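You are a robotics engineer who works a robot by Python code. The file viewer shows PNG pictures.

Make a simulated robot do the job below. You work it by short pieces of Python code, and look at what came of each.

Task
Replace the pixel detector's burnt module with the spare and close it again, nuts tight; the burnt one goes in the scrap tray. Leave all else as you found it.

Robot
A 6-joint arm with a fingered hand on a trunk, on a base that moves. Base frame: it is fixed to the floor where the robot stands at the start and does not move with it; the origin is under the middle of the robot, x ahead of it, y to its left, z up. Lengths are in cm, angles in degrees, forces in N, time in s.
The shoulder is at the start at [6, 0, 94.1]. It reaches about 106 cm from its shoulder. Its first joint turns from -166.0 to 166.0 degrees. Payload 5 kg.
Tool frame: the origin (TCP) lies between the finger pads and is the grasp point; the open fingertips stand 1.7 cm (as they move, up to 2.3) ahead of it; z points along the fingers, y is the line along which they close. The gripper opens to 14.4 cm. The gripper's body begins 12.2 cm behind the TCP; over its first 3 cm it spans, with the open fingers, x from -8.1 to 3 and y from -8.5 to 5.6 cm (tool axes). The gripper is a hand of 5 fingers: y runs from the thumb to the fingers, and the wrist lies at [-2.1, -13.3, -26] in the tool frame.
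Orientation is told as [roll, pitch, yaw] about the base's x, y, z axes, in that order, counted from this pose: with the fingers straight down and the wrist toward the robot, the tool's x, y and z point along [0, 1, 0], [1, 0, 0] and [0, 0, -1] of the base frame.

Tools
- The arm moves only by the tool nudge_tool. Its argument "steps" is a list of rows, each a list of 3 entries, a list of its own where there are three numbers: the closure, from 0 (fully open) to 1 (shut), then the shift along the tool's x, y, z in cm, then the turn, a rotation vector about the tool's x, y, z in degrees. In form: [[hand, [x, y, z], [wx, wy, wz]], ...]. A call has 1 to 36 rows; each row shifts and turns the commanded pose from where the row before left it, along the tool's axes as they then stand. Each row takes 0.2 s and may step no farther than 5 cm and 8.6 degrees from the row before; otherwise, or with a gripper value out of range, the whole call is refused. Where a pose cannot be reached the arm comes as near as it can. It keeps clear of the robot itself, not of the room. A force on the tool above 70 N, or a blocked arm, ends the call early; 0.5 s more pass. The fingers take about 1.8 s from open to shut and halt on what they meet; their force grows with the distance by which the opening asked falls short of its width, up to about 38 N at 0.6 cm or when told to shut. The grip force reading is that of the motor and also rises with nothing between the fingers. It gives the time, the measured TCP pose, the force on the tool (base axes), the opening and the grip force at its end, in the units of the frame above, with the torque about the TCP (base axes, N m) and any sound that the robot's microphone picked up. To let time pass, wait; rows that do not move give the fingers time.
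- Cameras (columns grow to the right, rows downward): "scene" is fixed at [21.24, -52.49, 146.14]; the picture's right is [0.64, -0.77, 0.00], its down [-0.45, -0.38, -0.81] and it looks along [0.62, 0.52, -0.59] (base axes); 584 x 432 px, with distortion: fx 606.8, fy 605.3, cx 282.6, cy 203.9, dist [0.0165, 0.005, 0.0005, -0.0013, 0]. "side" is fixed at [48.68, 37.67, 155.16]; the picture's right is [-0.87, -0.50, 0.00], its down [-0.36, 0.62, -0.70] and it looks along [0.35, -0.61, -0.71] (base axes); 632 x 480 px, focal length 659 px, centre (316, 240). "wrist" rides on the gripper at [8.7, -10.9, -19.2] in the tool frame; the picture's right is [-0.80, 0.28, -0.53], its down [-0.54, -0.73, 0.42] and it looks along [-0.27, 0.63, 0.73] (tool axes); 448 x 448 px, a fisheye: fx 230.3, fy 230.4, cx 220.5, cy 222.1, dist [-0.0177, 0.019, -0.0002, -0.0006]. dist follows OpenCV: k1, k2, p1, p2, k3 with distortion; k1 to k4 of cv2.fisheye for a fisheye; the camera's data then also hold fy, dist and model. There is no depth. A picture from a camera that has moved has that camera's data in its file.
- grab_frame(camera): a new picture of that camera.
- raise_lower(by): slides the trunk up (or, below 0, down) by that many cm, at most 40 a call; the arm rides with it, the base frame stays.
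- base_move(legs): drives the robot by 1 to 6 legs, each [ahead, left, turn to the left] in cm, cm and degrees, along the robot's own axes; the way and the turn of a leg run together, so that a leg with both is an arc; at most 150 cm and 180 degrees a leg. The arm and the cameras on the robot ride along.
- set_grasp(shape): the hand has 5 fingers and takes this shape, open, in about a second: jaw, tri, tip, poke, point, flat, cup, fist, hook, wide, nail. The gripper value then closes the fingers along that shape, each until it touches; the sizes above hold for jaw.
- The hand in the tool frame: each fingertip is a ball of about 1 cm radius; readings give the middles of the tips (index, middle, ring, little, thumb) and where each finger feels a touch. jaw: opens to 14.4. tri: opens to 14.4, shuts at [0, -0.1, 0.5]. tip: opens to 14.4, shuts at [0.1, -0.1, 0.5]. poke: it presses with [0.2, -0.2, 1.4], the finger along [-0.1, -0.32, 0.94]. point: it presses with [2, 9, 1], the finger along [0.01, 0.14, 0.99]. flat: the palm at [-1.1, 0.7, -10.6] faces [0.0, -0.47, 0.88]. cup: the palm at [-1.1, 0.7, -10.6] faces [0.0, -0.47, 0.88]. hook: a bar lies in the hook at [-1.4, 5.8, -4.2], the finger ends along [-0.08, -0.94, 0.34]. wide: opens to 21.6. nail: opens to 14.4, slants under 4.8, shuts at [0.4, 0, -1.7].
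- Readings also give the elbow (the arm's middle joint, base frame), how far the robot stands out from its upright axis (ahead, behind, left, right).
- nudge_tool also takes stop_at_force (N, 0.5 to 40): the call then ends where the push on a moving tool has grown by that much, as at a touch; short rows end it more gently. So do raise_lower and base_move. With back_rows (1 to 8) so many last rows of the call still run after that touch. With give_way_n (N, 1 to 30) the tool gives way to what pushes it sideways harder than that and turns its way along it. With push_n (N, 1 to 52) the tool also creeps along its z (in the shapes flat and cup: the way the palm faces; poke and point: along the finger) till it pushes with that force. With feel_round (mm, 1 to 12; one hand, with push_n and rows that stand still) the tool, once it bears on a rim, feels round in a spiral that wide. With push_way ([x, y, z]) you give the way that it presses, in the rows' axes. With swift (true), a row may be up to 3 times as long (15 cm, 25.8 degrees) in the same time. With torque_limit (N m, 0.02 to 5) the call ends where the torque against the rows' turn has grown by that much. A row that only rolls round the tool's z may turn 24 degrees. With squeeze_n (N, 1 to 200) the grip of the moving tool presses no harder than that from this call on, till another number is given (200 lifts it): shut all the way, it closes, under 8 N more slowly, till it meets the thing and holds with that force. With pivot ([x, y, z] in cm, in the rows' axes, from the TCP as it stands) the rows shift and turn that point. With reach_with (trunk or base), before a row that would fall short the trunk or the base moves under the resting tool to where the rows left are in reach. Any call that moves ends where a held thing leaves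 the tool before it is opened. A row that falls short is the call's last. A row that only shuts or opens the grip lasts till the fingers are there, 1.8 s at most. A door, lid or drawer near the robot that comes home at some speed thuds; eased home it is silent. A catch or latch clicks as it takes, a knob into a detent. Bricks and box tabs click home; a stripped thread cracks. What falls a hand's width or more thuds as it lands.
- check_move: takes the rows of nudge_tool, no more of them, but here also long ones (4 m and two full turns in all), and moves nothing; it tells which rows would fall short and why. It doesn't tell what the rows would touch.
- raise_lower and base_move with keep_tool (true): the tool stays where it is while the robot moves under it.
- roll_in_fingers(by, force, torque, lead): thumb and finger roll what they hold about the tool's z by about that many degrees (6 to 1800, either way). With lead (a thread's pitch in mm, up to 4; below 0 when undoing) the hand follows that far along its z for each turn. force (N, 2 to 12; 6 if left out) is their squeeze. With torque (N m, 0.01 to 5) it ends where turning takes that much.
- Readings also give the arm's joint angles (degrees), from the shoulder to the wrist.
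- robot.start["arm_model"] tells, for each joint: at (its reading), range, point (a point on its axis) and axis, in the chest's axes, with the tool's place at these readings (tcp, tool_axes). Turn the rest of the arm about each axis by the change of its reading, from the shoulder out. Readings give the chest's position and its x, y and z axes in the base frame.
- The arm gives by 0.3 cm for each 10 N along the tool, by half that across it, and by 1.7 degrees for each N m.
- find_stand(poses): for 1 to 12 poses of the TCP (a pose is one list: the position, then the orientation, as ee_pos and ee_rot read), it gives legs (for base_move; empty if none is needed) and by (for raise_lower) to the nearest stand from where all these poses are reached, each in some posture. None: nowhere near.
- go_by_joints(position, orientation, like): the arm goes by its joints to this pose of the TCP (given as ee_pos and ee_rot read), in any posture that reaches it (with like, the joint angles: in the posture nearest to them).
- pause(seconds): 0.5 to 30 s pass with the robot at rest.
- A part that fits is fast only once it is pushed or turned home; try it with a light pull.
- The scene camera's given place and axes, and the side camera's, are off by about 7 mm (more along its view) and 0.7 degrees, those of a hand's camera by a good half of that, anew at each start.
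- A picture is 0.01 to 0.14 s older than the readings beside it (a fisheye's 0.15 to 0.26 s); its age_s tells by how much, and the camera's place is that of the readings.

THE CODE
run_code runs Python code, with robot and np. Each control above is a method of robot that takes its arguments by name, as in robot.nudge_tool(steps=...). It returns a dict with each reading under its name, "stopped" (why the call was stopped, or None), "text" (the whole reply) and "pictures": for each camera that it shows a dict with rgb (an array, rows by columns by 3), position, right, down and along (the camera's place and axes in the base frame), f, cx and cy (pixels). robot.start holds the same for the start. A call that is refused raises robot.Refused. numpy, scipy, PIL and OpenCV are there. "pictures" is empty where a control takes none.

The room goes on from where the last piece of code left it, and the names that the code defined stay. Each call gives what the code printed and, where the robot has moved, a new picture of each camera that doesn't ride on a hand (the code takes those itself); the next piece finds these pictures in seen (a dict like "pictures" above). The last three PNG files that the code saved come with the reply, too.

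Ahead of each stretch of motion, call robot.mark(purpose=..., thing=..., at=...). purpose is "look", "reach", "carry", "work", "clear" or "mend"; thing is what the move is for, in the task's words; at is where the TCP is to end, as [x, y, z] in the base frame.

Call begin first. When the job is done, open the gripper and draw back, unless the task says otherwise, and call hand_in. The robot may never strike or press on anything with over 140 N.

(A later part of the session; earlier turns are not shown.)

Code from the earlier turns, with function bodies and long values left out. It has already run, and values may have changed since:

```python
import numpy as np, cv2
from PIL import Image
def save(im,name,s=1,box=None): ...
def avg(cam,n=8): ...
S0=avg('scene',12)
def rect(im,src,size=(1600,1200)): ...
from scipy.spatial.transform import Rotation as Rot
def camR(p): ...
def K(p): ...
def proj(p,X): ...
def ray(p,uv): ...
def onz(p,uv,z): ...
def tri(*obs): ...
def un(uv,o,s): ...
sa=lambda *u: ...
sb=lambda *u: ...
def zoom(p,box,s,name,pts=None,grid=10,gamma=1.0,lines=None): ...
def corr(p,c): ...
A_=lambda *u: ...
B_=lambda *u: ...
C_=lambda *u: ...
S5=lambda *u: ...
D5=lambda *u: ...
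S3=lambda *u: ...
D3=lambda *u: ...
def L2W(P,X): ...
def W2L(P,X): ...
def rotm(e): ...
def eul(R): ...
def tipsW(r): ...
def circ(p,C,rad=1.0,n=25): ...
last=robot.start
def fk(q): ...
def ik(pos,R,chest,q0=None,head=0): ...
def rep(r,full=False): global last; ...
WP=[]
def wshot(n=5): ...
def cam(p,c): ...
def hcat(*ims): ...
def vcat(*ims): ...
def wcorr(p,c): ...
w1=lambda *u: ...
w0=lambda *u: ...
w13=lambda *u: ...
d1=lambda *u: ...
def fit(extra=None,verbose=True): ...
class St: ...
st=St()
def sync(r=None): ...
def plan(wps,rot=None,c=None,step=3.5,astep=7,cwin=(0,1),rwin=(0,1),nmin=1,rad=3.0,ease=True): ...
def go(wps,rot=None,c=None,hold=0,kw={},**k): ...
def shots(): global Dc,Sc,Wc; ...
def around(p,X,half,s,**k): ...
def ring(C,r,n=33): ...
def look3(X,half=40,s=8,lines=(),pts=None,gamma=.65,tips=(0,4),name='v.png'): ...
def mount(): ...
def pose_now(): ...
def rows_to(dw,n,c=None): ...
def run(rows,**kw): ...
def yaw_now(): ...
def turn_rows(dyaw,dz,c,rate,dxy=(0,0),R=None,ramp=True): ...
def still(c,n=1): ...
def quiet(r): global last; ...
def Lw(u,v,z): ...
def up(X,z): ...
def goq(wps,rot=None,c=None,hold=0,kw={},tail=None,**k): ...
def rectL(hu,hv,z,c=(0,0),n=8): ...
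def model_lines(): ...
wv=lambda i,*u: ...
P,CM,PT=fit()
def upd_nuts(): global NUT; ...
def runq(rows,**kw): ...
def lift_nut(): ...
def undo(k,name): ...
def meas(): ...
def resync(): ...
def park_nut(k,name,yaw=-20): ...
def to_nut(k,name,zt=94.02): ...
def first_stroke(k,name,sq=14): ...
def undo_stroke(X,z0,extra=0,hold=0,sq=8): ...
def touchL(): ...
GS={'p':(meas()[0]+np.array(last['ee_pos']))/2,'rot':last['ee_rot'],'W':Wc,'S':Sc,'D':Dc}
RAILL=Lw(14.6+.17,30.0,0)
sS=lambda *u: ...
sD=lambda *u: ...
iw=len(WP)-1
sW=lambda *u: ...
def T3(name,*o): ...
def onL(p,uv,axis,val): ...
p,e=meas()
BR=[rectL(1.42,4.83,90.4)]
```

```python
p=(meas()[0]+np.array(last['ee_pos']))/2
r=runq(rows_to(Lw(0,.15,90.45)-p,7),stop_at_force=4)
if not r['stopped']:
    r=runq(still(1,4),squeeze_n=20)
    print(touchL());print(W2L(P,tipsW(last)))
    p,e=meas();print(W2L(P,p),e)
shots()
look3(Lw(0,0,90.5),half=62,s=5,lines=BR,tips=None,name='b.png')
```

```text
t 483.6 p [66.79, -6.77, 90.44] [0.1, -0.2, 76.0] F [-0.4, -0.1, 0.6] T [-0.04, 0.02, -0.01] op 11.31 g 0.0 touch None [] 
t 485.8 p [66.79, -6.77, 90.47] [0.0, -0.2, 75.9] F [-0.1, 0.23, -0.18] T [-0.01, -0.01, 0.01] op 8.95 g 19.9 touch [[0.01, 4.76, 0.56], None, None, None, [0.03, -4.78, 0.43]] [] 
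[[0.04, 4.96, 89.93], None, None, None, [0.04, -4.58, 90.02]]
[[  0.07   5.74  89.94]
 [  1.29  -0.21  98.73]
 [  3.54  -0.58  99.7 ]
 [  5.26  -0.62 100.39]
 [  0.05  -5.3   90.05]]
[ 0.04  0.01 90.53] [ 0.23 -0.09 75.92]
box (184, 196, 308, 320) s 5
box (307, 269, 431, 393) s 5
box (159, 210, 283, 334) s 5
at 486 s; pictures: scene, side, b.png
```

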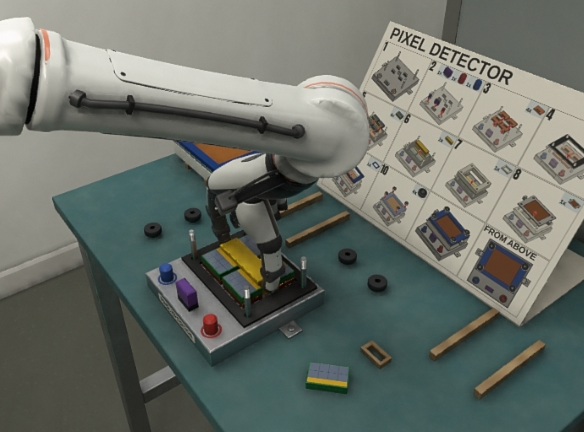

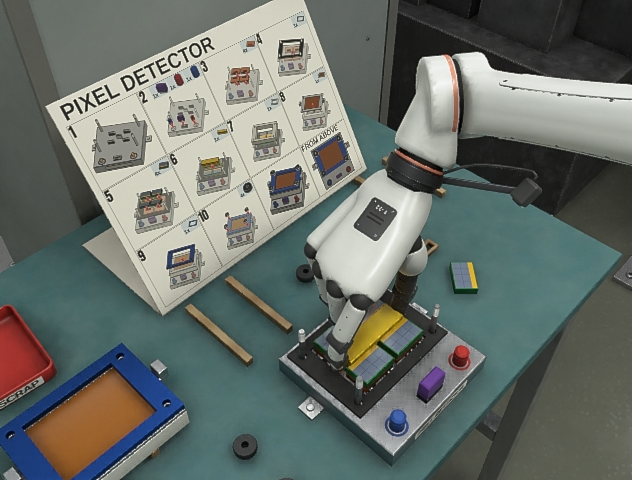

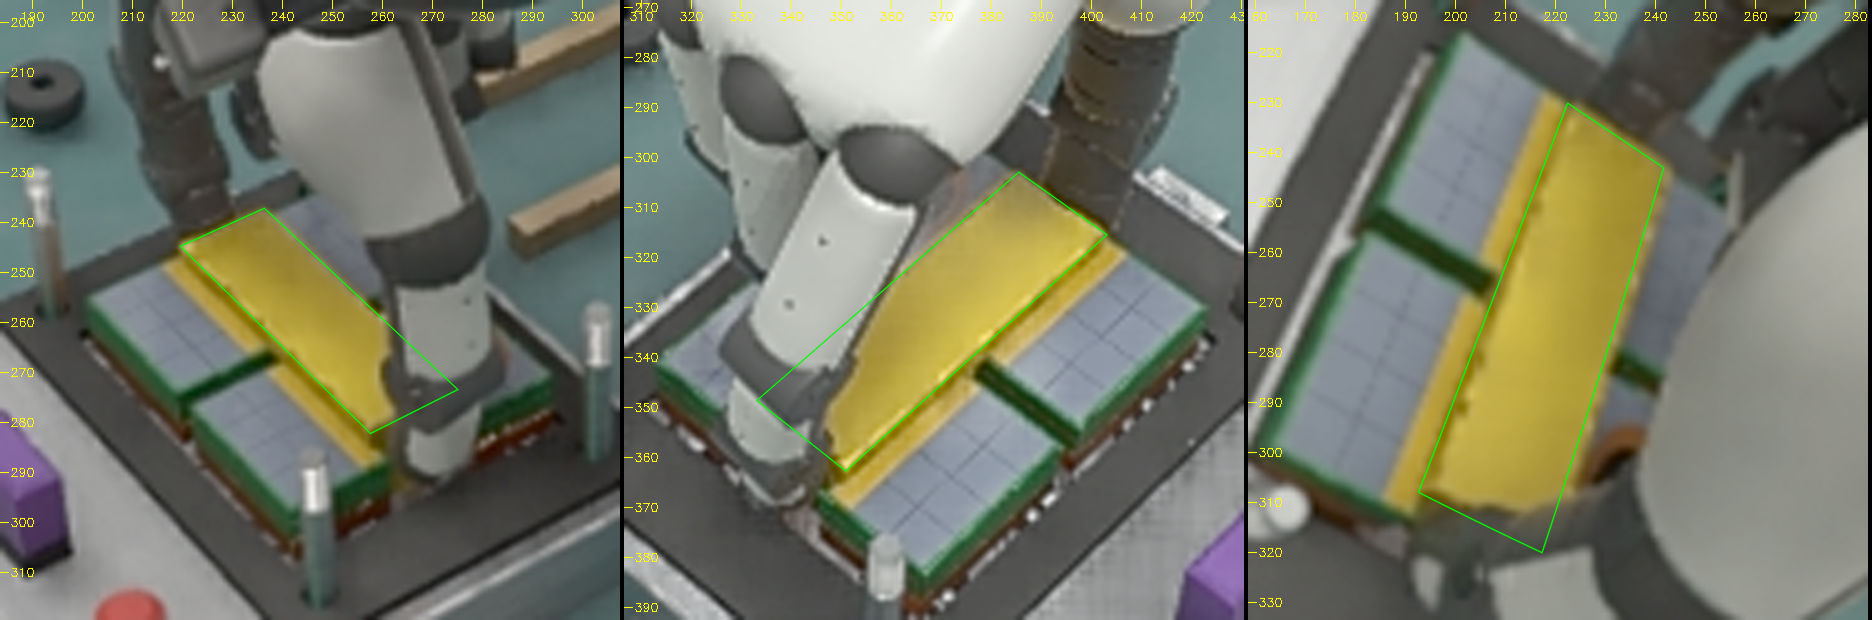

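```python
GB={'p':(meas()[0]+np.array(last['ee_pos']))/2,'rot':last['ee_rot'],'W':Wc}
HOLD=np.mean([PT[k] for k in('h1','h2','h3','h4')],0);print(W2L(P,HOLD))
robot.mark(purpose='carry',thing='the yellow bridge',at=[float(v) for v in up(HOLD,88.3)])
r=runq(rows_to([0,0,1.2],6)+rows_to([0,0,3.3],5),stop_at_force=25)
print(r['text'].split('\n')[-2:]);print(touchL())
shots()
look3(Lw(0,0,92),half=62,s=5,tips=None,name='b.png')
```

```text
[  6.02 -20.07  85.64]
t 488.7 p [66.94, -6.85, 95.05] [0.0, -0.2, 76.0] F [0.9, -0.2, -0.8] T [0.02, 0.0, -0.01] op 8.95 g 19.8 touch [[0.09, 4.73, 0.62], None, None, None, [0.01, -4.78, 0.39]] ['heard: pop'] 
['chest axes: [[1.0, -0.0015, -0.0008], [0.0015, 1.0, 0.0], [0.0008, 0.0, 1.0]]', 'heard: pop']
[[0.12, 4.89, 94.45], None, None, None, [0.24, -4.63, 94.64]]
box (184, 188, 308, 312) s 5
box (308, 262, 432, 386) s 5
box (142, 216, 266, 340) s 5
at 489 s; pictures: scene, side, b.png
```

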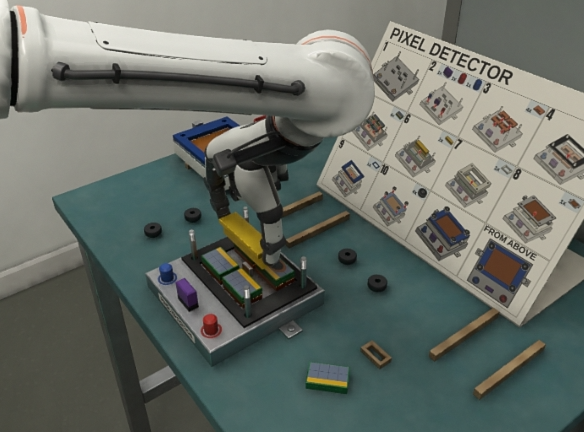

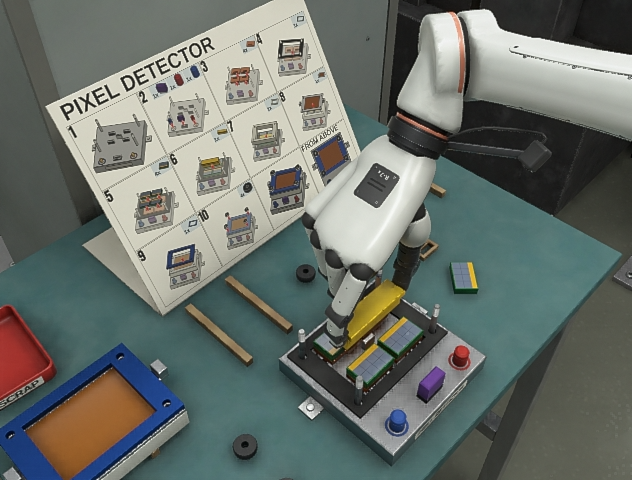

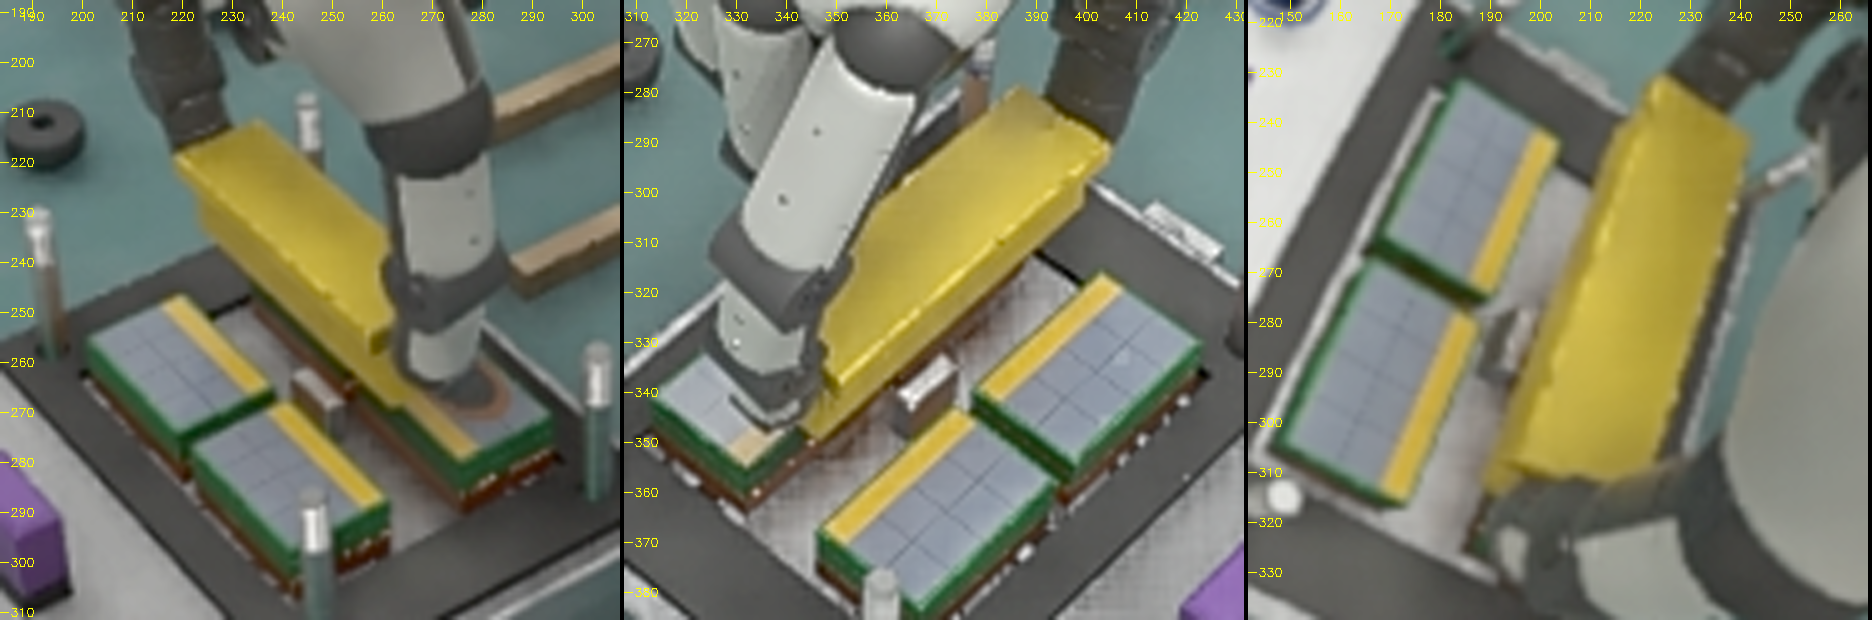

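```python
BP=Lw(10.4,-6,0)
robot.mark(purpose='carry',thing='the yellow bridge',at=[float(v) for v in up(BP,87.9)])
resync();st.R=rotm([0,0,P['yaw']+90])
goq([up(st.p,98),up(BP,98),up(BP,89.0)],step=3,rad=2.5)
p,e=meas();print(W2L(P,p),e)
r=runq(rows_to([0,0,88.4-p[2]],3)+rows_to([0,0,-.9],9),stop_at_force=2.5)
print(touchL());p,e=meas();print(W2L(P,p),e)
shots()
look3(up(BP,87),half=62,s=5,tips=None,name='b.png')
```

```text
t 491.1 p [75.15, -15.18, 88.92] [0.0, -0.2, 75.9] F [-0.2, -0.4, -1.0] T [0.01, -0.02, -0.01] op 8.94 g 19.9 touch [[0.06, 4.81, 0.6], None, None, None, [0.08, -4.76, 0.36]] [] 
[10.28 -6.02 88.97] [ 0.22 -0.17 76.  ]
t 494.0 p [75.01, -15.11, 87.65] [-0.1, 0.0, 75.9] F [0.2, -0.8, 0.2] T [0.04, 0.01, -0.03] op 8.94 g 20.6 touch [[-0.02, 4.79, 0.56], None, None, None, [-0.02, -4.76, 0.48]] [] stopped in row 12: the force on the tool changed by as much as was ask
[[10.09, -1.08, 87.09], None, None, None, [10.12, -10.63, 87.17]]
[10.33 -5.95 87.68] [ 0.04 -0.04 75.96]
box (269, 208, 393, 332) s 5
box (277, 216, 401, 340) s 5
box (156, 212, 280, 336) s 5
at 494 s; pictures: scene, side, b.png
```

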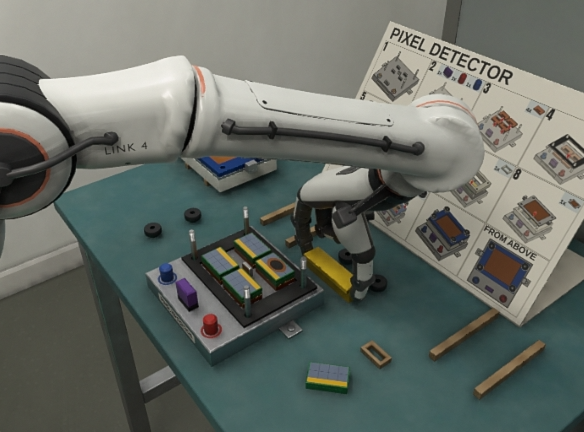

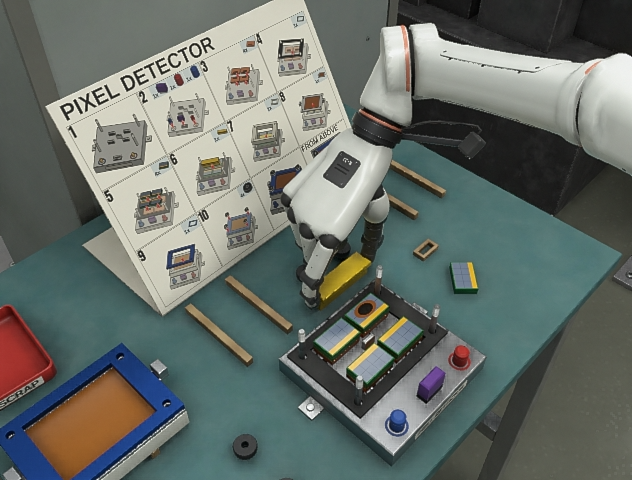

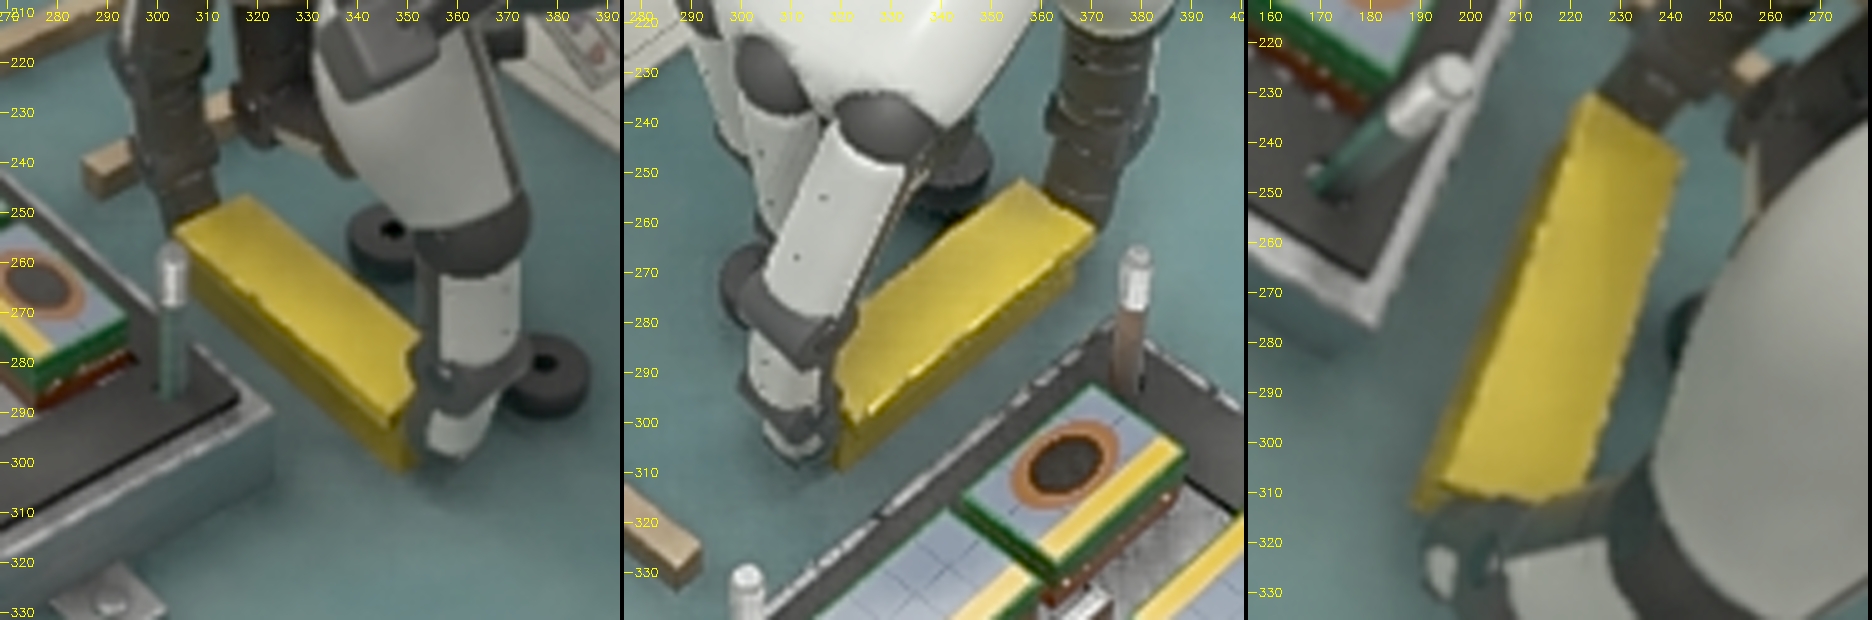

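```python
GB['park']=(meas()[0]+np.array(last['ee_pos']))/2;GB['Wpark']=Wc
MOD=Lw(2.65,-2.79,89.58);print(MOD)
CH=np.array(last['chest position']);print(CH,last['trunk travel left (down, up)'])
for dz in (0,10,20):
    q=np.array(last['joint angles']);print('trunk',dz)
    for y in list(range(60,-181,-20))+[-194.25,-205]:
        q,e=ik(MOD+[0,0,.6],rotm([0,0,y]),CH+[0,0,dz],q)
        if y<-130 or y in(0,-20): print('  ',y,q,round(e,2))
def chk(wps,rot=None):
    rows,_=plan(wps,rot,None,step=5,astep=8.5,ease=False);print(len(rows));print(robot.check_move(steps=rows[:36])['text'])
resync()
rows=[[.7,[float(v) for v in st.R.T@(up(MOD,97)-st.p)],[0,0,0]]]+[[.7,[0,0,0],[0,0,15]]]*18+[[.7,[0,0,6.8],[0,0,0]]]
print(robot.check_move(steps=rows)['text'])
```

```text
[ 68.56 -10.3   89.58]
[15.17  0.03 94.14] [-35.0, 24.0]
trunk 0
   0 [ 19.97 -10.61   0.   125.11  13.    37.39 -45.21] 0.0
   -20 [ 12.7  -12.7    0.   127.03 -17.73  33.86   5.1 ] 0.0
   -140 [  0.07  20.8    0.    88.2  -66.83 124.62  98.19] 0.0
   -160 [  3.59  25.86   0.    80.93 -66.38 136.94 104.61] 0.0
   -180 [  7.63  29.24   0.    75.9  -63.11 145.48 113.93] 0.0
   -194.25 [ 10.69  30.38   0.    74.16 -57.36 147.35 124.09] 0.0
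   -205 [ 13.03  30.49   0.    74.   -50.76 145.86 134.04] 0.0
trunk 10
   0 [ 19.98  -2.43   0.   132.59  34.39  21.59 -59.98] 0.0
   -20 [ 12.71  -4.38   0.   134.65 -22.95  15.8   20.32] 0.0
   -140 [  0.08  26.31   0.    94.97 -57.29 107.83 112.15] 0.0
   -160 [  3.59  30.88   0.    87.91 -53.68 117.76 119.73] 0.0
   -180 [  7.64  33.92   0.    83.1  -47.92 123.98 129.87] 0.0
   -194.25 [ 10.69  34.94   0.    81.45 -41.9  125.32 139.21] 0.0
   -205 [ 13.03  35.04   0.    81.3  -36.24 124.41 147.4 ] 0.0
trunk 20
   0 [  20.     10.57    0.    135.85   94.63   13.82 -117.97] 0.0
   -20 [ 12.72   9.03   0.   137.98  51.13  -6.71 -41.82] 0.0
   -140 [ -3.17  27.2    0.   113.49 164.   -73.71   2.39] 5.89
   -160 [ -2.36  26.27   0.   116.37 164.   -68.2   17.22] 9.66
   -180 [ -1.56  24.92   0.   119.59 164.   -60.43  32.66] 13.0
   -194.25 [ -1.16  23.77   0.   121.93 164.   -53.72  44.56] 14.97
   -205 [ -0.96  22.81   0.   123.64 164.   -48.16  54.14] 16.17
would fall short: row 18, 19 (row 18: joint 5 at its end (1 is at the shoulder); short by 0.2 cm and 8.0 degrees; another posture of the arm reaches the last pose; with reach_with the robot looks for a place from which the rows are in reach)
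fingertips at the last pose, as now bent (base frame): [[63.1, -8.8, 89.6], [69.0, -9.1, 98.5], [69.9, -6.8, 99.5], [70.5, -5.3, 100.2], [73.9, -11.6, 89.8]]
at 494 s; pictures: scene, side
```

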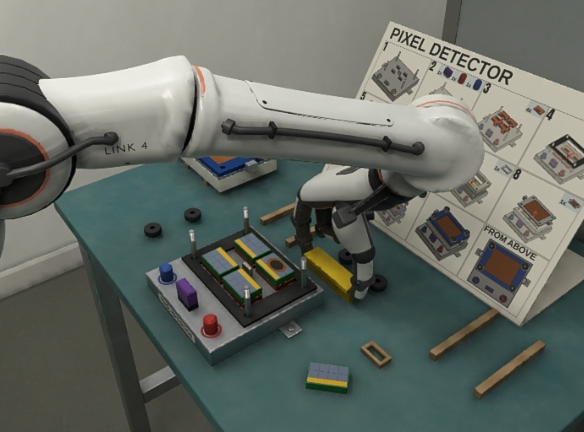

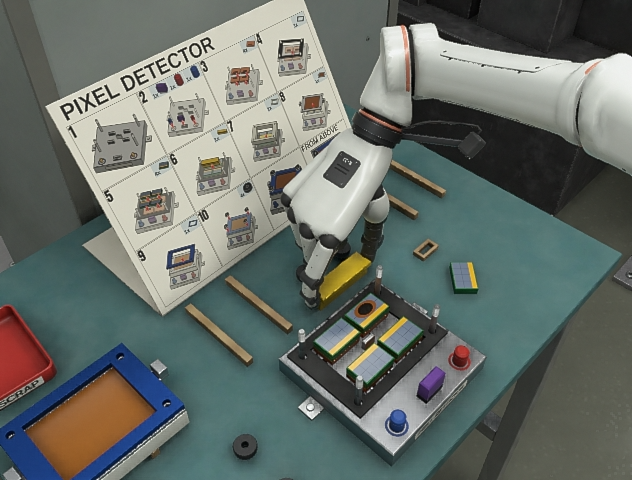

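```python
robot.mark(purpose='clear',thing='the yellow bridge',at=[float(v) for v in up(BP,96)])
runq(still(.215))
rep(robot.raise_lower(by=8))
resync()
YM=P['yaw']-180
robot.mark(purpose='reach',thing='the burnt module',at=[float(v) for v in Lw(2.8,-2.8,90.1)])
def swing(wps,dyaw,c=None,rate=16,step=3.5,cwin=(0,1),rwin=(0,1),rad=3,hold=0,level=True,**kw):
    """path through waypoints with a roll about the vertical of dyaw; tilt is removed first"""
    n=int(np.ceil(abs(dyaw)/rate*1.35/(rwin[1]-rwin[0])))
    rows,_=plan(wps,None,c,step=step,cwin=cwin,nmin=n,rad=rad);n=len(rows)
    t=np.linspace(0,1,n+1);s=np.clip((t-rwin[0])/(rwin[1]-rwin[0]),0,1);s=.35*s+.65*(3*s*s-2*s**3)
    R=st.R;out=[]
    for i,(c_,d,w) in enumerate(rows):
        dw=st.R@np.array(d);w=np.array([0,0,-dyaw*(s[i+1]-s[i])])
        if i==0 and level:
            fix=np.degrees(Rot.from_matrix(R.T@rotm([0,0,eul(R)[2]])).as_rotvec())
            if abs(w[2])<8: w=w+fix
        out.append([c_,[float(v) for v in R.T@dw],[float(v) for v in w]]);R=R@Rot.from_rotvec(np.radians(w)).as_matrix()
    out+=still(out[-1][0],hold);assert len(out)<=36,len(out)
    return runq(out,**kw)
st.R=rotm((np.array(last['ee_rot'])+eul(st.R))/2)
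swing([Lw(8,-5,97.5),Lw(2.8,-2.8,97),Lw(2.8,-2.8,92.8)],YM-yaw_now(),c=.765,cwin=(0,.5),rwin=(0,.9),rate=15,rad=2)
rep(robot.pause(seconds=.5),True)
p,e=meas();print(W2L(P,p),e);print(W2L(P,tipsW(last)))
shots()
MODL=[rectL(1.65,2.5,89.58,(2.65,-2.79)),rectL(1.65,2.5,89.58,(-2.65,-2.79))]
look3(Lw(2,-2.8,90.5),half=44,s=7,lines=MODL,name='b.png')
```

```text
t 495.5 p [75.03, -15.09, 87.65] [-0.1, 0.0, 76.0] F [0.03, 0.11, 0.04] T [0.0, 0.02, -0.01] op 11.43 g 0.0 touch None [] 
clock: 497.1 | ee_pos: [75.16, -15.12, 95.59] | ee_rot: [-0.1, 0.0, 75.9] | force: [-0.1, 0.1, 0.3] | torque: [-0.02, 0.01, -0.01] | opening: 11.43 | grip_force: 0.1 | shape: tip | fingertips: [[-0.02, 6.67, 0.66], [-1.25, -0.51, -6.71], [-3.47, -0.95, -7.89], [-5.22, -1.23, -8.73], [0.04, -6.74, 0.35]]
Traceback (most recent call last):
  File "code53", line 23, in <module>
    swing([Lw(8,-5,97.5),Lw(2.8,-2.8,97),Lw(2.8,-2.8,92.8)],YM-yaw_now(),c=.765,cwin=(0,.5),rwin=(0,.9),rate=15,rad=2)
    ~~~~~^^^^^^^^^^^^^^^^^^^^^^^^^^^^^^^^^^^^^^^^^^^^^^^^^^^^^^^^^^^^^^^^^^^^^^^^^^^^^^^^^^^^^^^^^^^^^^^^^^^^^^^^^^^^^
  File "code53", line 21, in swing
    return runq(out,**kw)
  File "code25", line 3, in runq
    r=robot.nudge_tool(steps=rows,**kw);quiet(r);st.c=rows[-1][0]
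Refused: row 4 steps farther than a row can; nothing moved
at 497 s; pictures: scene, side
```

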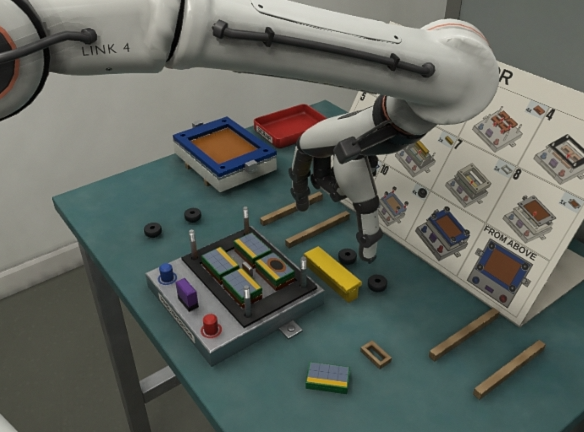

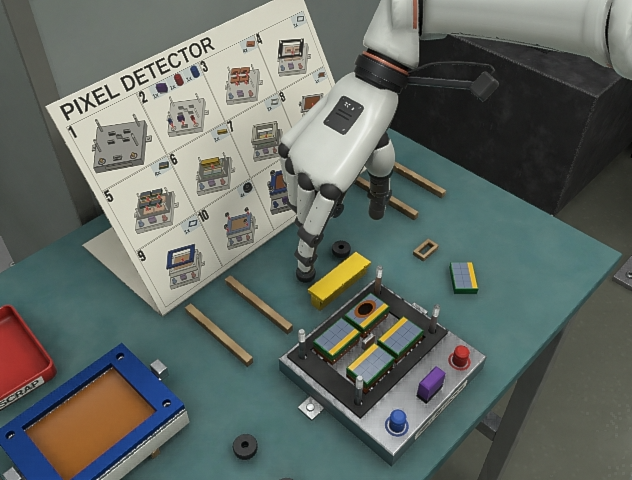

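```python
def swing(wps,dyaw,c=None,step=3.5,cwin=(0,1),rad=3,hold=0,tail=0,head=0,**kw):
    """path through waypoints with a steady roll of dyaw; `head`/`tail` rows at the ends do not roll"""
    m=int(np.ceil(abs(dyaw)/8.4))
    rows,_=plan(wps,None,c,step=step,cwin=cwin,nmin=m+tail+head,rad=rad);n=len(rows);m=n-tail-head
    R=st.R;out=[]
    for i,(c_,d,w) in enumerate(rows):
        dw=st.R@np.array(d);w=np.array([0,0,-dyaw/m if head<=i<head+m else 0.])
        if i==0: w=w+np.degrees(Rot.from_matrix(R.T@rotm([0,0,eul(R)[2]])).as_rotvec())
        out.append([c_,[float(v) for v in R.T@dw],[float(v) for v in w]]);R=R@Rot.from_rotvec(np.radians(w)).as_matrix()
    out+=still(out[-1][0],hold);assert len(out)<=36,len(out)
    return runq(out,**kw)
swing([Lw(8,-5,97.5),Lw(2.8,-2.8,97),Lw(2.8,-2.8,92.8)],YM-yaw_now(),c=.765,cwin=(0,.5),rad=2,tail=2)
rep(robot.pause(seconds=.5),True)
p,e=meas();print(W2L(P,p),e);print(W2L(P,tipsW(last)))
shots()
MODL=[rectL(1.65,2.5,89.58,(2.65,-2.79)),rectL(1.65,2.5,89.58,(-2.65,-2.79))]
look3(Lw(2,-2.8,90.5),half=44,s=7,lines=MODL,name='b.png')
```

```text
t 504.3 p [68.63, -10.3, 92.87] [0.0, 0.3, 165.7] F [0.5, -0.4, -0.6] T [0.02, -0.01, 0.0] op 3.37 g 0.2 touch None [] 
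clock: 504.8
ee_pos: [68.59, -10.28, 92.89]
ee_rot: [0.0, 0.3, 165.8]
force: [0.1, -0.4, 0.8]
mean force: [0.15, 0.17, -0.36]
torque: [-0.04, 0.03, 0.02]
opening: 3.37
grip_force: 0.0
shape: tip
fingertips: [[0.0, 2.67, 0.61], [-1.25, -0.51, -6.71], [-3.48, -1.07, -7.78], [-5.14, -1.23, -8.83], [-0.05, -2.83, 0.39]]
joint angles: [10.6, 31.9, 0.0, 78.9, -47.6, 134.2, 133.6]
elbow: [42.8, -4.1, 129.85]
trunk travel left (down, up): [-43.0, 16.0]
robot x, y, heading: [15.19, 0.04, -0.1]
stands out: [73.3, 31.9, 31.9, 31.9]
chest position: [15.23, -0.1, 101.95]
chest axes: [[1.0, -0.0016, -0.0013], [0.0016, 1.0, -0.0001], [0.0013, 0.0001, 1.0]]
[ 2.68 -2.7  92.96] [  0.17   0.22 165.7 ]
[[  0.    -2.77  92.27]
 [  3.14  -1.51  99.6 ]
 [  3.7    0.72 100.68]
 [  3.85   2.38 101.73]
 [  5.5   -2.71  92.51]]
box (226, 219, 314, 307) s 7
box (327, 265, 415, 353) s 7
box (167, 228, 255, 316) s 7
at 505 s; pictures: scene, side, b.png
```

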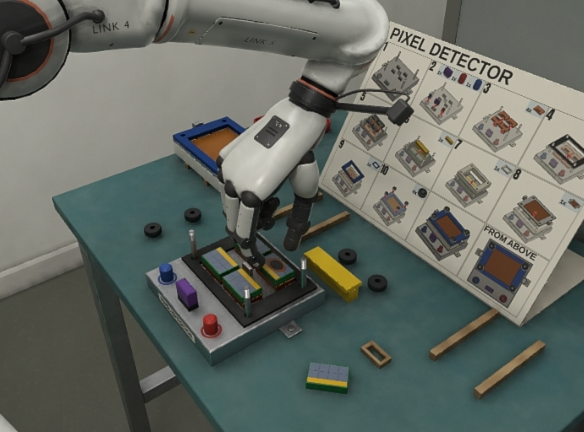

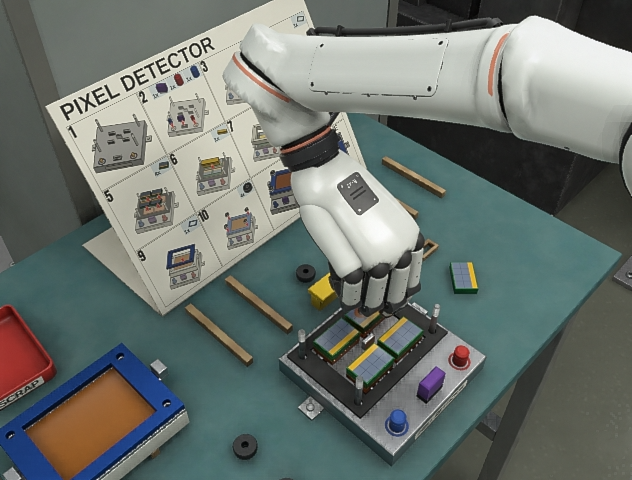

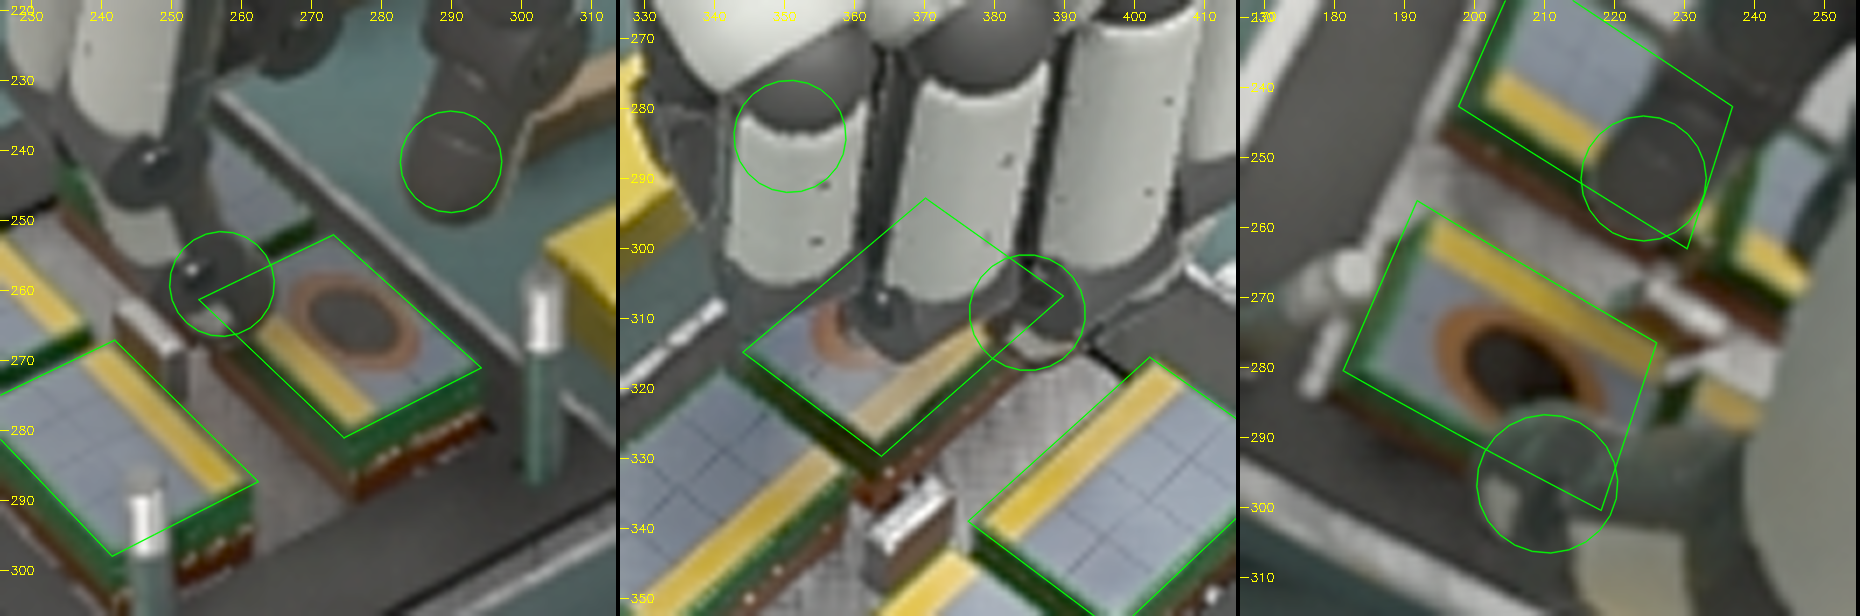

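```python
iwM=len(WP)-1
p=(meas()[0]+np.array(last['ee_pos']))/2
d=Lw(2.82,-2.79,90.7)-p
r=runq(rows_to(d,5)+rows_to([0,0,-.85],7),stop_at_force=3)
print(touchL());print(W2L(P,tipsW(last)));p,e=meas();print(W2L(P,p),e)
shots()
look3(Lw(2,-2.8,89.6),half=44,s=7,lines=MODL,tips=None,name='b.png')
```

```text
t 507.5 p [68.87, -10.44, 89.98] [0.0, 0.3, 165.8] F [-0.3, 0.5, 1.3] T [-0.04, 0.02, 0.01] op 3.37 g 0.0 touch [[0.1, 2.84, 0.41], None, None, None, [-0.89, -2.99, 1.62]] [] 
[[0.14, -2.95, 89.56], None, None, None, [5.98, -1.96, 88.38]]
[[ 0.31 -2.85 89.36]
 [ 3.46 -1.6  96.69]
 [ 4.01  0.63 97.77]
 [ 4.16  2.29 98.82]
 [ 5.81 -2.8  89.6 ]]
[ 3.01 -2.85 89.87] [  0.19   0.19 165.62]
box (226, 224, 314, 312) s 7
box (327, 269, 415, 357) s 7
box (179, 221, 267, 309) s 7
at 507 s; pictures: scene, side, b.png
```

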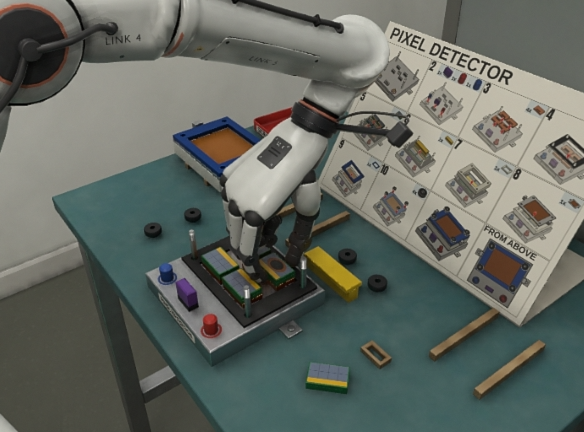

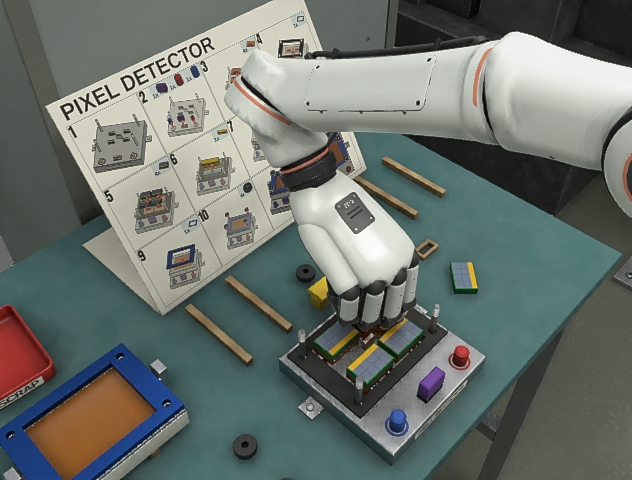

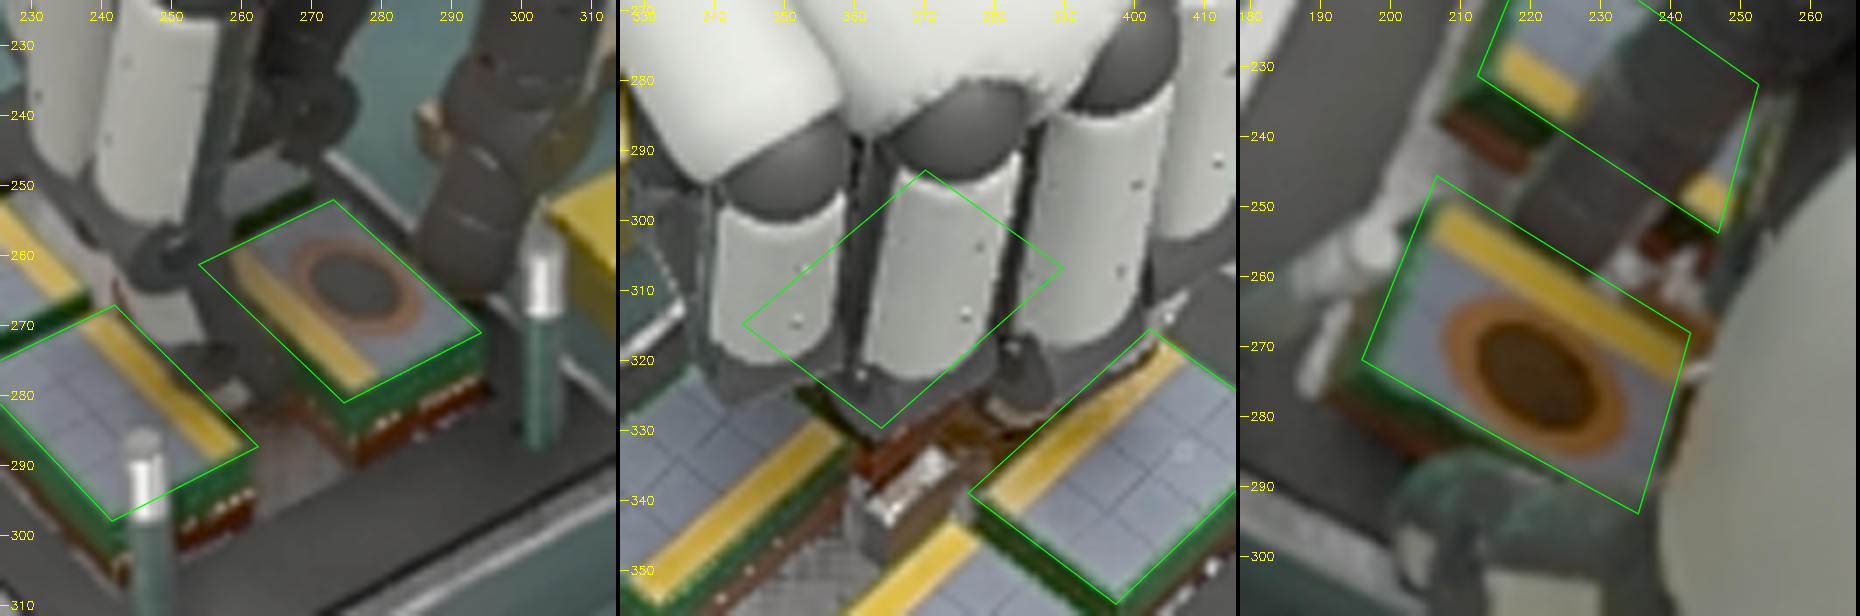

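```python
d=Lw(-.2,.03,.12)-Lw(0,0,0)
r=runq(rows_to(d,1)+still(1,4),squeeze_n=16)
print(touchL());print(W2L(P,tipsW(last)));p,e=meas();print(W2L(P,p),e)
shots()
look3(Lw(2,-2.8,89.6),half=44,s=7,lines=MODL,tips=None,name='b.png')
```

```text
t 509.0 p [68.6, -10.33, 90.0] [0.0, 0.4, 165.8] F [0.78, -0.5, 1.49] T [-0.08, -0.12, 0.03] op 3.17 g 16.4 touch [[0.09, 1.63, 0.45], None, None, None, [0.11, -1.78, 0.53]] [] 
[[1.07, -2.9, 89.54], None, None, None, [4.48, -2.92, 89.48]]
[[ 0.4  -2.77 89.49]
 [ 3.   -1.57 98.21]
 [ 3.37  0.77 99.18]
 [ 3.41  2.44 99.94]
 [ 5.18 -2.8  89.71]]
[ 2.73 -2.68 89.94] [  0.11   0.36 165.76]
box (226, 224, 314, 312) s 7
box (327, 269, 415, 357) s 7
box (176, 222, 264, 310) s 7
at 509 s; pictures: scene, side, b.png
```

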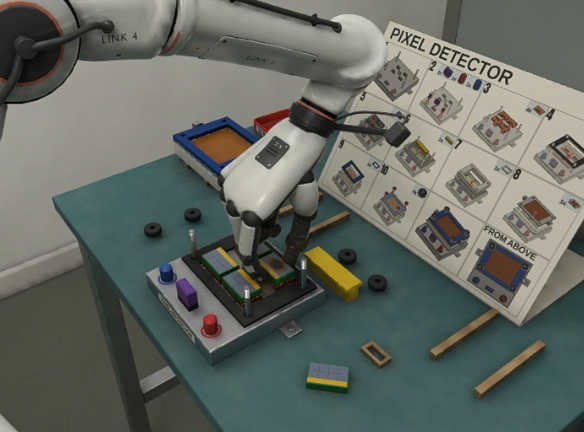

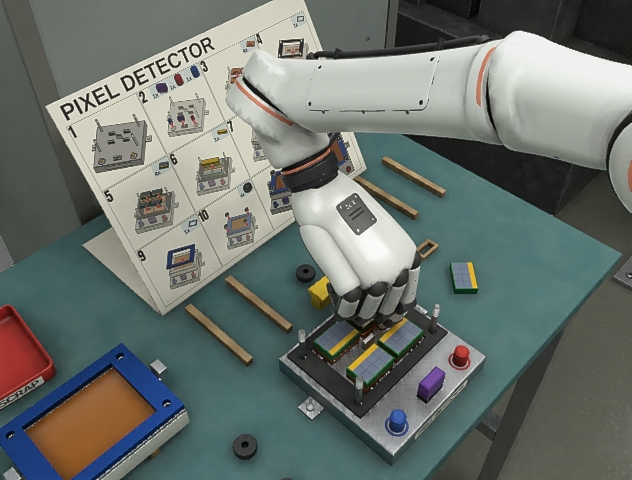

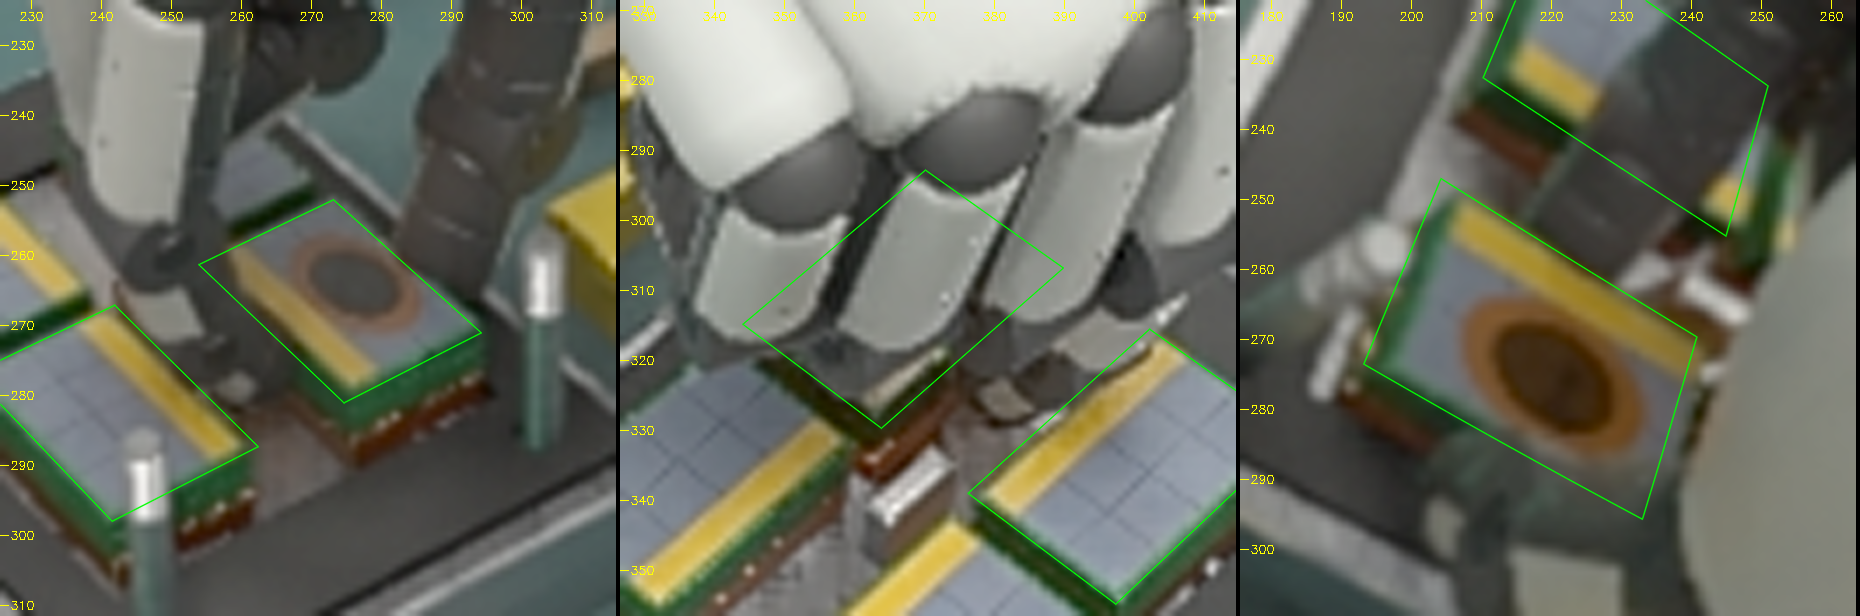

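```python
GM={'p':(meas()[0]+np.array(last['ee_pos']))/2,'rot':last['ee_rot'],'W':Wc,'S':Sc,'D':Dc,'i':len(WP)-1}
TRAY=Lw(31.5,33.4,0);print(TRAY)
robot.mark(purpose='carry',thing='the burnt module',at=[float(v) for v in up(TRAY,87.3)])
r=runq(rows_to([0,0,1.2],8)+rows_to([0,0,2.3],4),stop_at_force=22)
print(touchL());print(last['fingertips'])
shots();GM['W2']=Wc
look3(Lw(2,-2.8,91),half=44,s=7,tips=None,name='b.png')
```

```text
[105.44  17.67   0.  ]
t 512.0 p [68.54, -10.21, 93.47] [0.0, 0.2, 165.8] F [0.5, -0.5, -0.9] T [0.0, 0.02, 0.02] op 3.12 g 16.0 touch [[0.11, 1.56, 0.53], None, None, None, [0.02, -1.55, 0.28]] [] 
[[1.05, -2.82, 92.93], None, None, None, [4.16, -2.73, 93.2]]
[[-0.04, 2.3, 0.49], [-1.13, -0.29, -8.32], [-3.57, -0.61, -9.35], [-5.25, -0.79, -9.93], [-0.01, -2.49, 0.31]]
box (226, 216, 314, 304) s 7
box (328, 263, 416, 351) s 7
box (166, 227, 254, 315) s 7
at 512 s; pictures: scene, side, b.png
```

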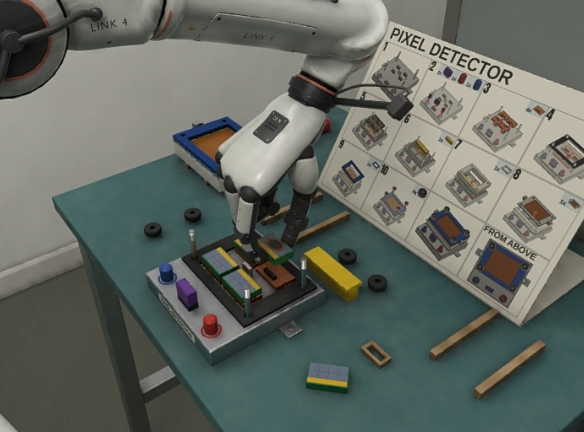

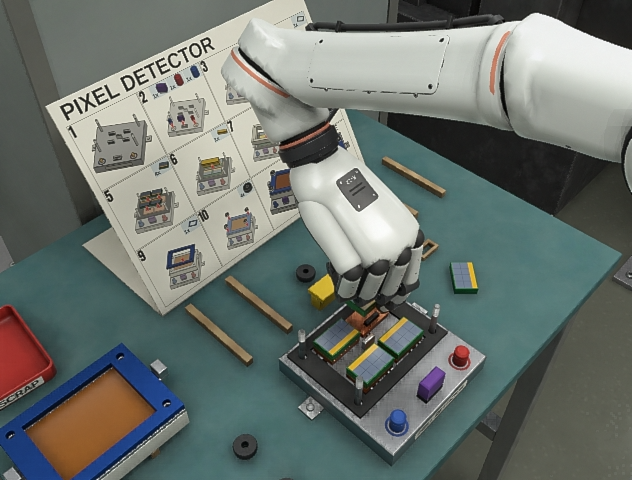

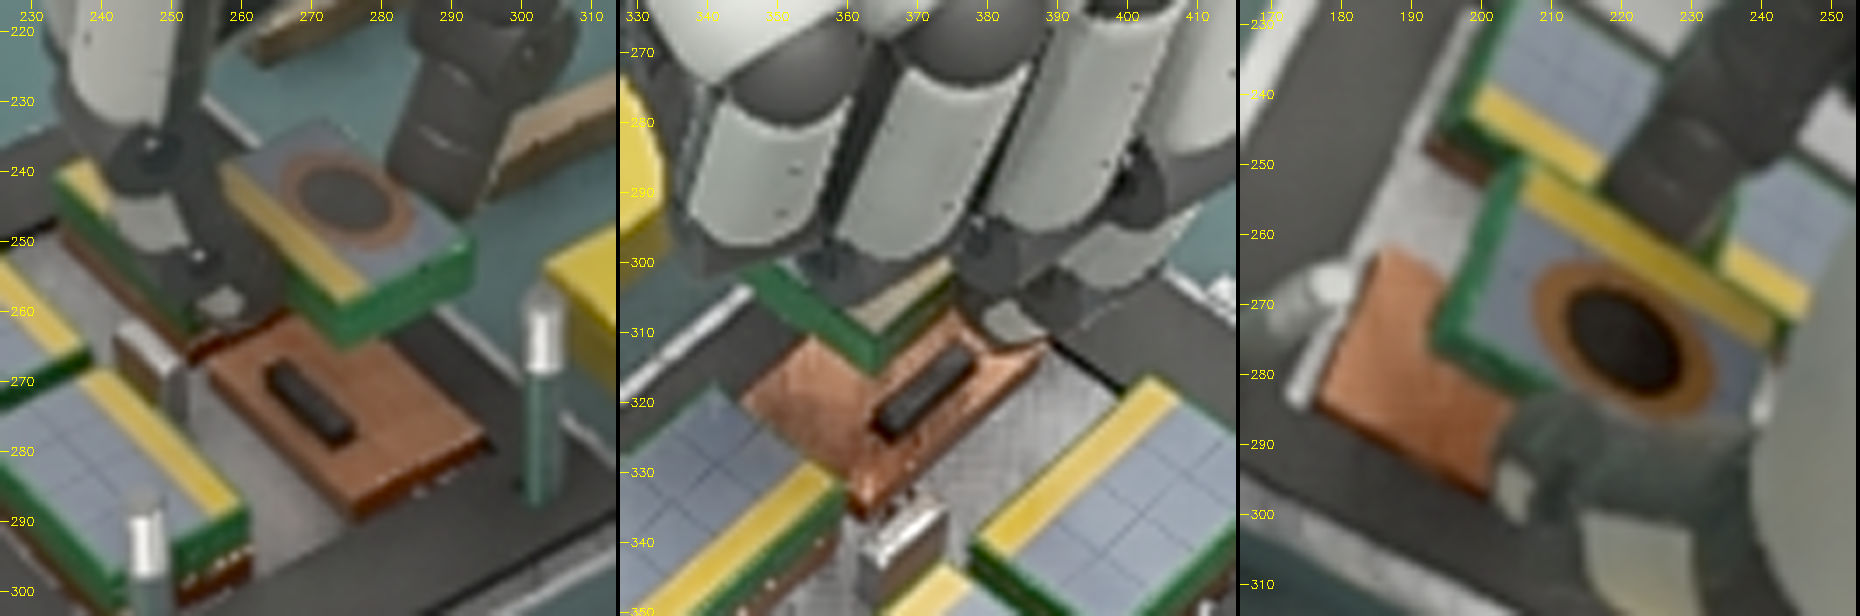

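```python
for u in [(762,360),(915,312),(993,355),(835,412)]:
    print([onL(CM['S'],un(u,(0,0),3),2,z) for z in (87.,87.4)])
Wa=GS['Wabove']
TRAY=Lw(32.6,33.5,0)
tr=[rectL(6.4,4.4,87.2,(32.7,33.5))]
Image.fromarray(hcat(zoom(cam(S0,'S'),(240,95,345,160),8,None,lines=tr,pts=[up(TRAY,85.3)]),around(Wa,up(TRAY,86),50,7,lines=tr,pts=[up(TRAY,85.3)]))).save('a.png')
def swing_rows(wps,dyaw,c=None,step=3.5,cwin=(0,1),rad=3,tail=0,head=0):
    m=int(np.ceil(abs(dyaw)/8.4))
    rows,_=plan(wps,None,c,step=step,cwin=cwin,nmin=m+tail+head,rad=rad);n=len(rows);m=n-tail-head
    R=st.R;out=[]
    for i,(c_,d,w) in enumerate(rows):
        dw=st.R@np.array(d);w=np.array([0,0,-dyaw/m if head<=i<head+m else 0.])
        if i==0: w=w+np.degrees(Rot.from_matrix(R.T@rotm([0,0,eul(R)[2]])).as_rotvec())
        out.append([c_,[float(v) for v in R.T@dw],[float(v) for v in w]]);R=R@Rot.from_rotvec(np.radians(w)).as_matrix()
    return out
resync()
rowsT=swing_rows([up(st.p,98.5),Lw(12,20,99),up(TRAY,96),up(TRAY,88.5)],194,head=2,tail=9,rad=5)
print(len(rowsT),robot.check_move(steps=rowsT)['text'])
```

```text
[array([26.83, 38.42, 87.  ]), array([26.43, 37.79, 87.4 ])]
[array([39.48, 37.74, 87.  ]), array([38.99, 37.12, 87.4 ])]
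[array([39.74, 29.4 , 87.  ]), array([39.25, 28.83, 87.4 ])]
[array([26.63, 29.64, 87.  ]), array([26.23, 29.06, 87.4 ])]
box (153, 142, 253, 242) s 7
35 every row is in reach
fingertips at the last pose, as now bent (base frame): [[108.7, 17.3, 88.0], [106.1, 16.0, 96.8], [105.8, 13.6, 97.8], [105.6, 12.0, 98.5], [103.9, 17.2, 88.2]]
at 512 s; pictures: scene, side, a.png
```

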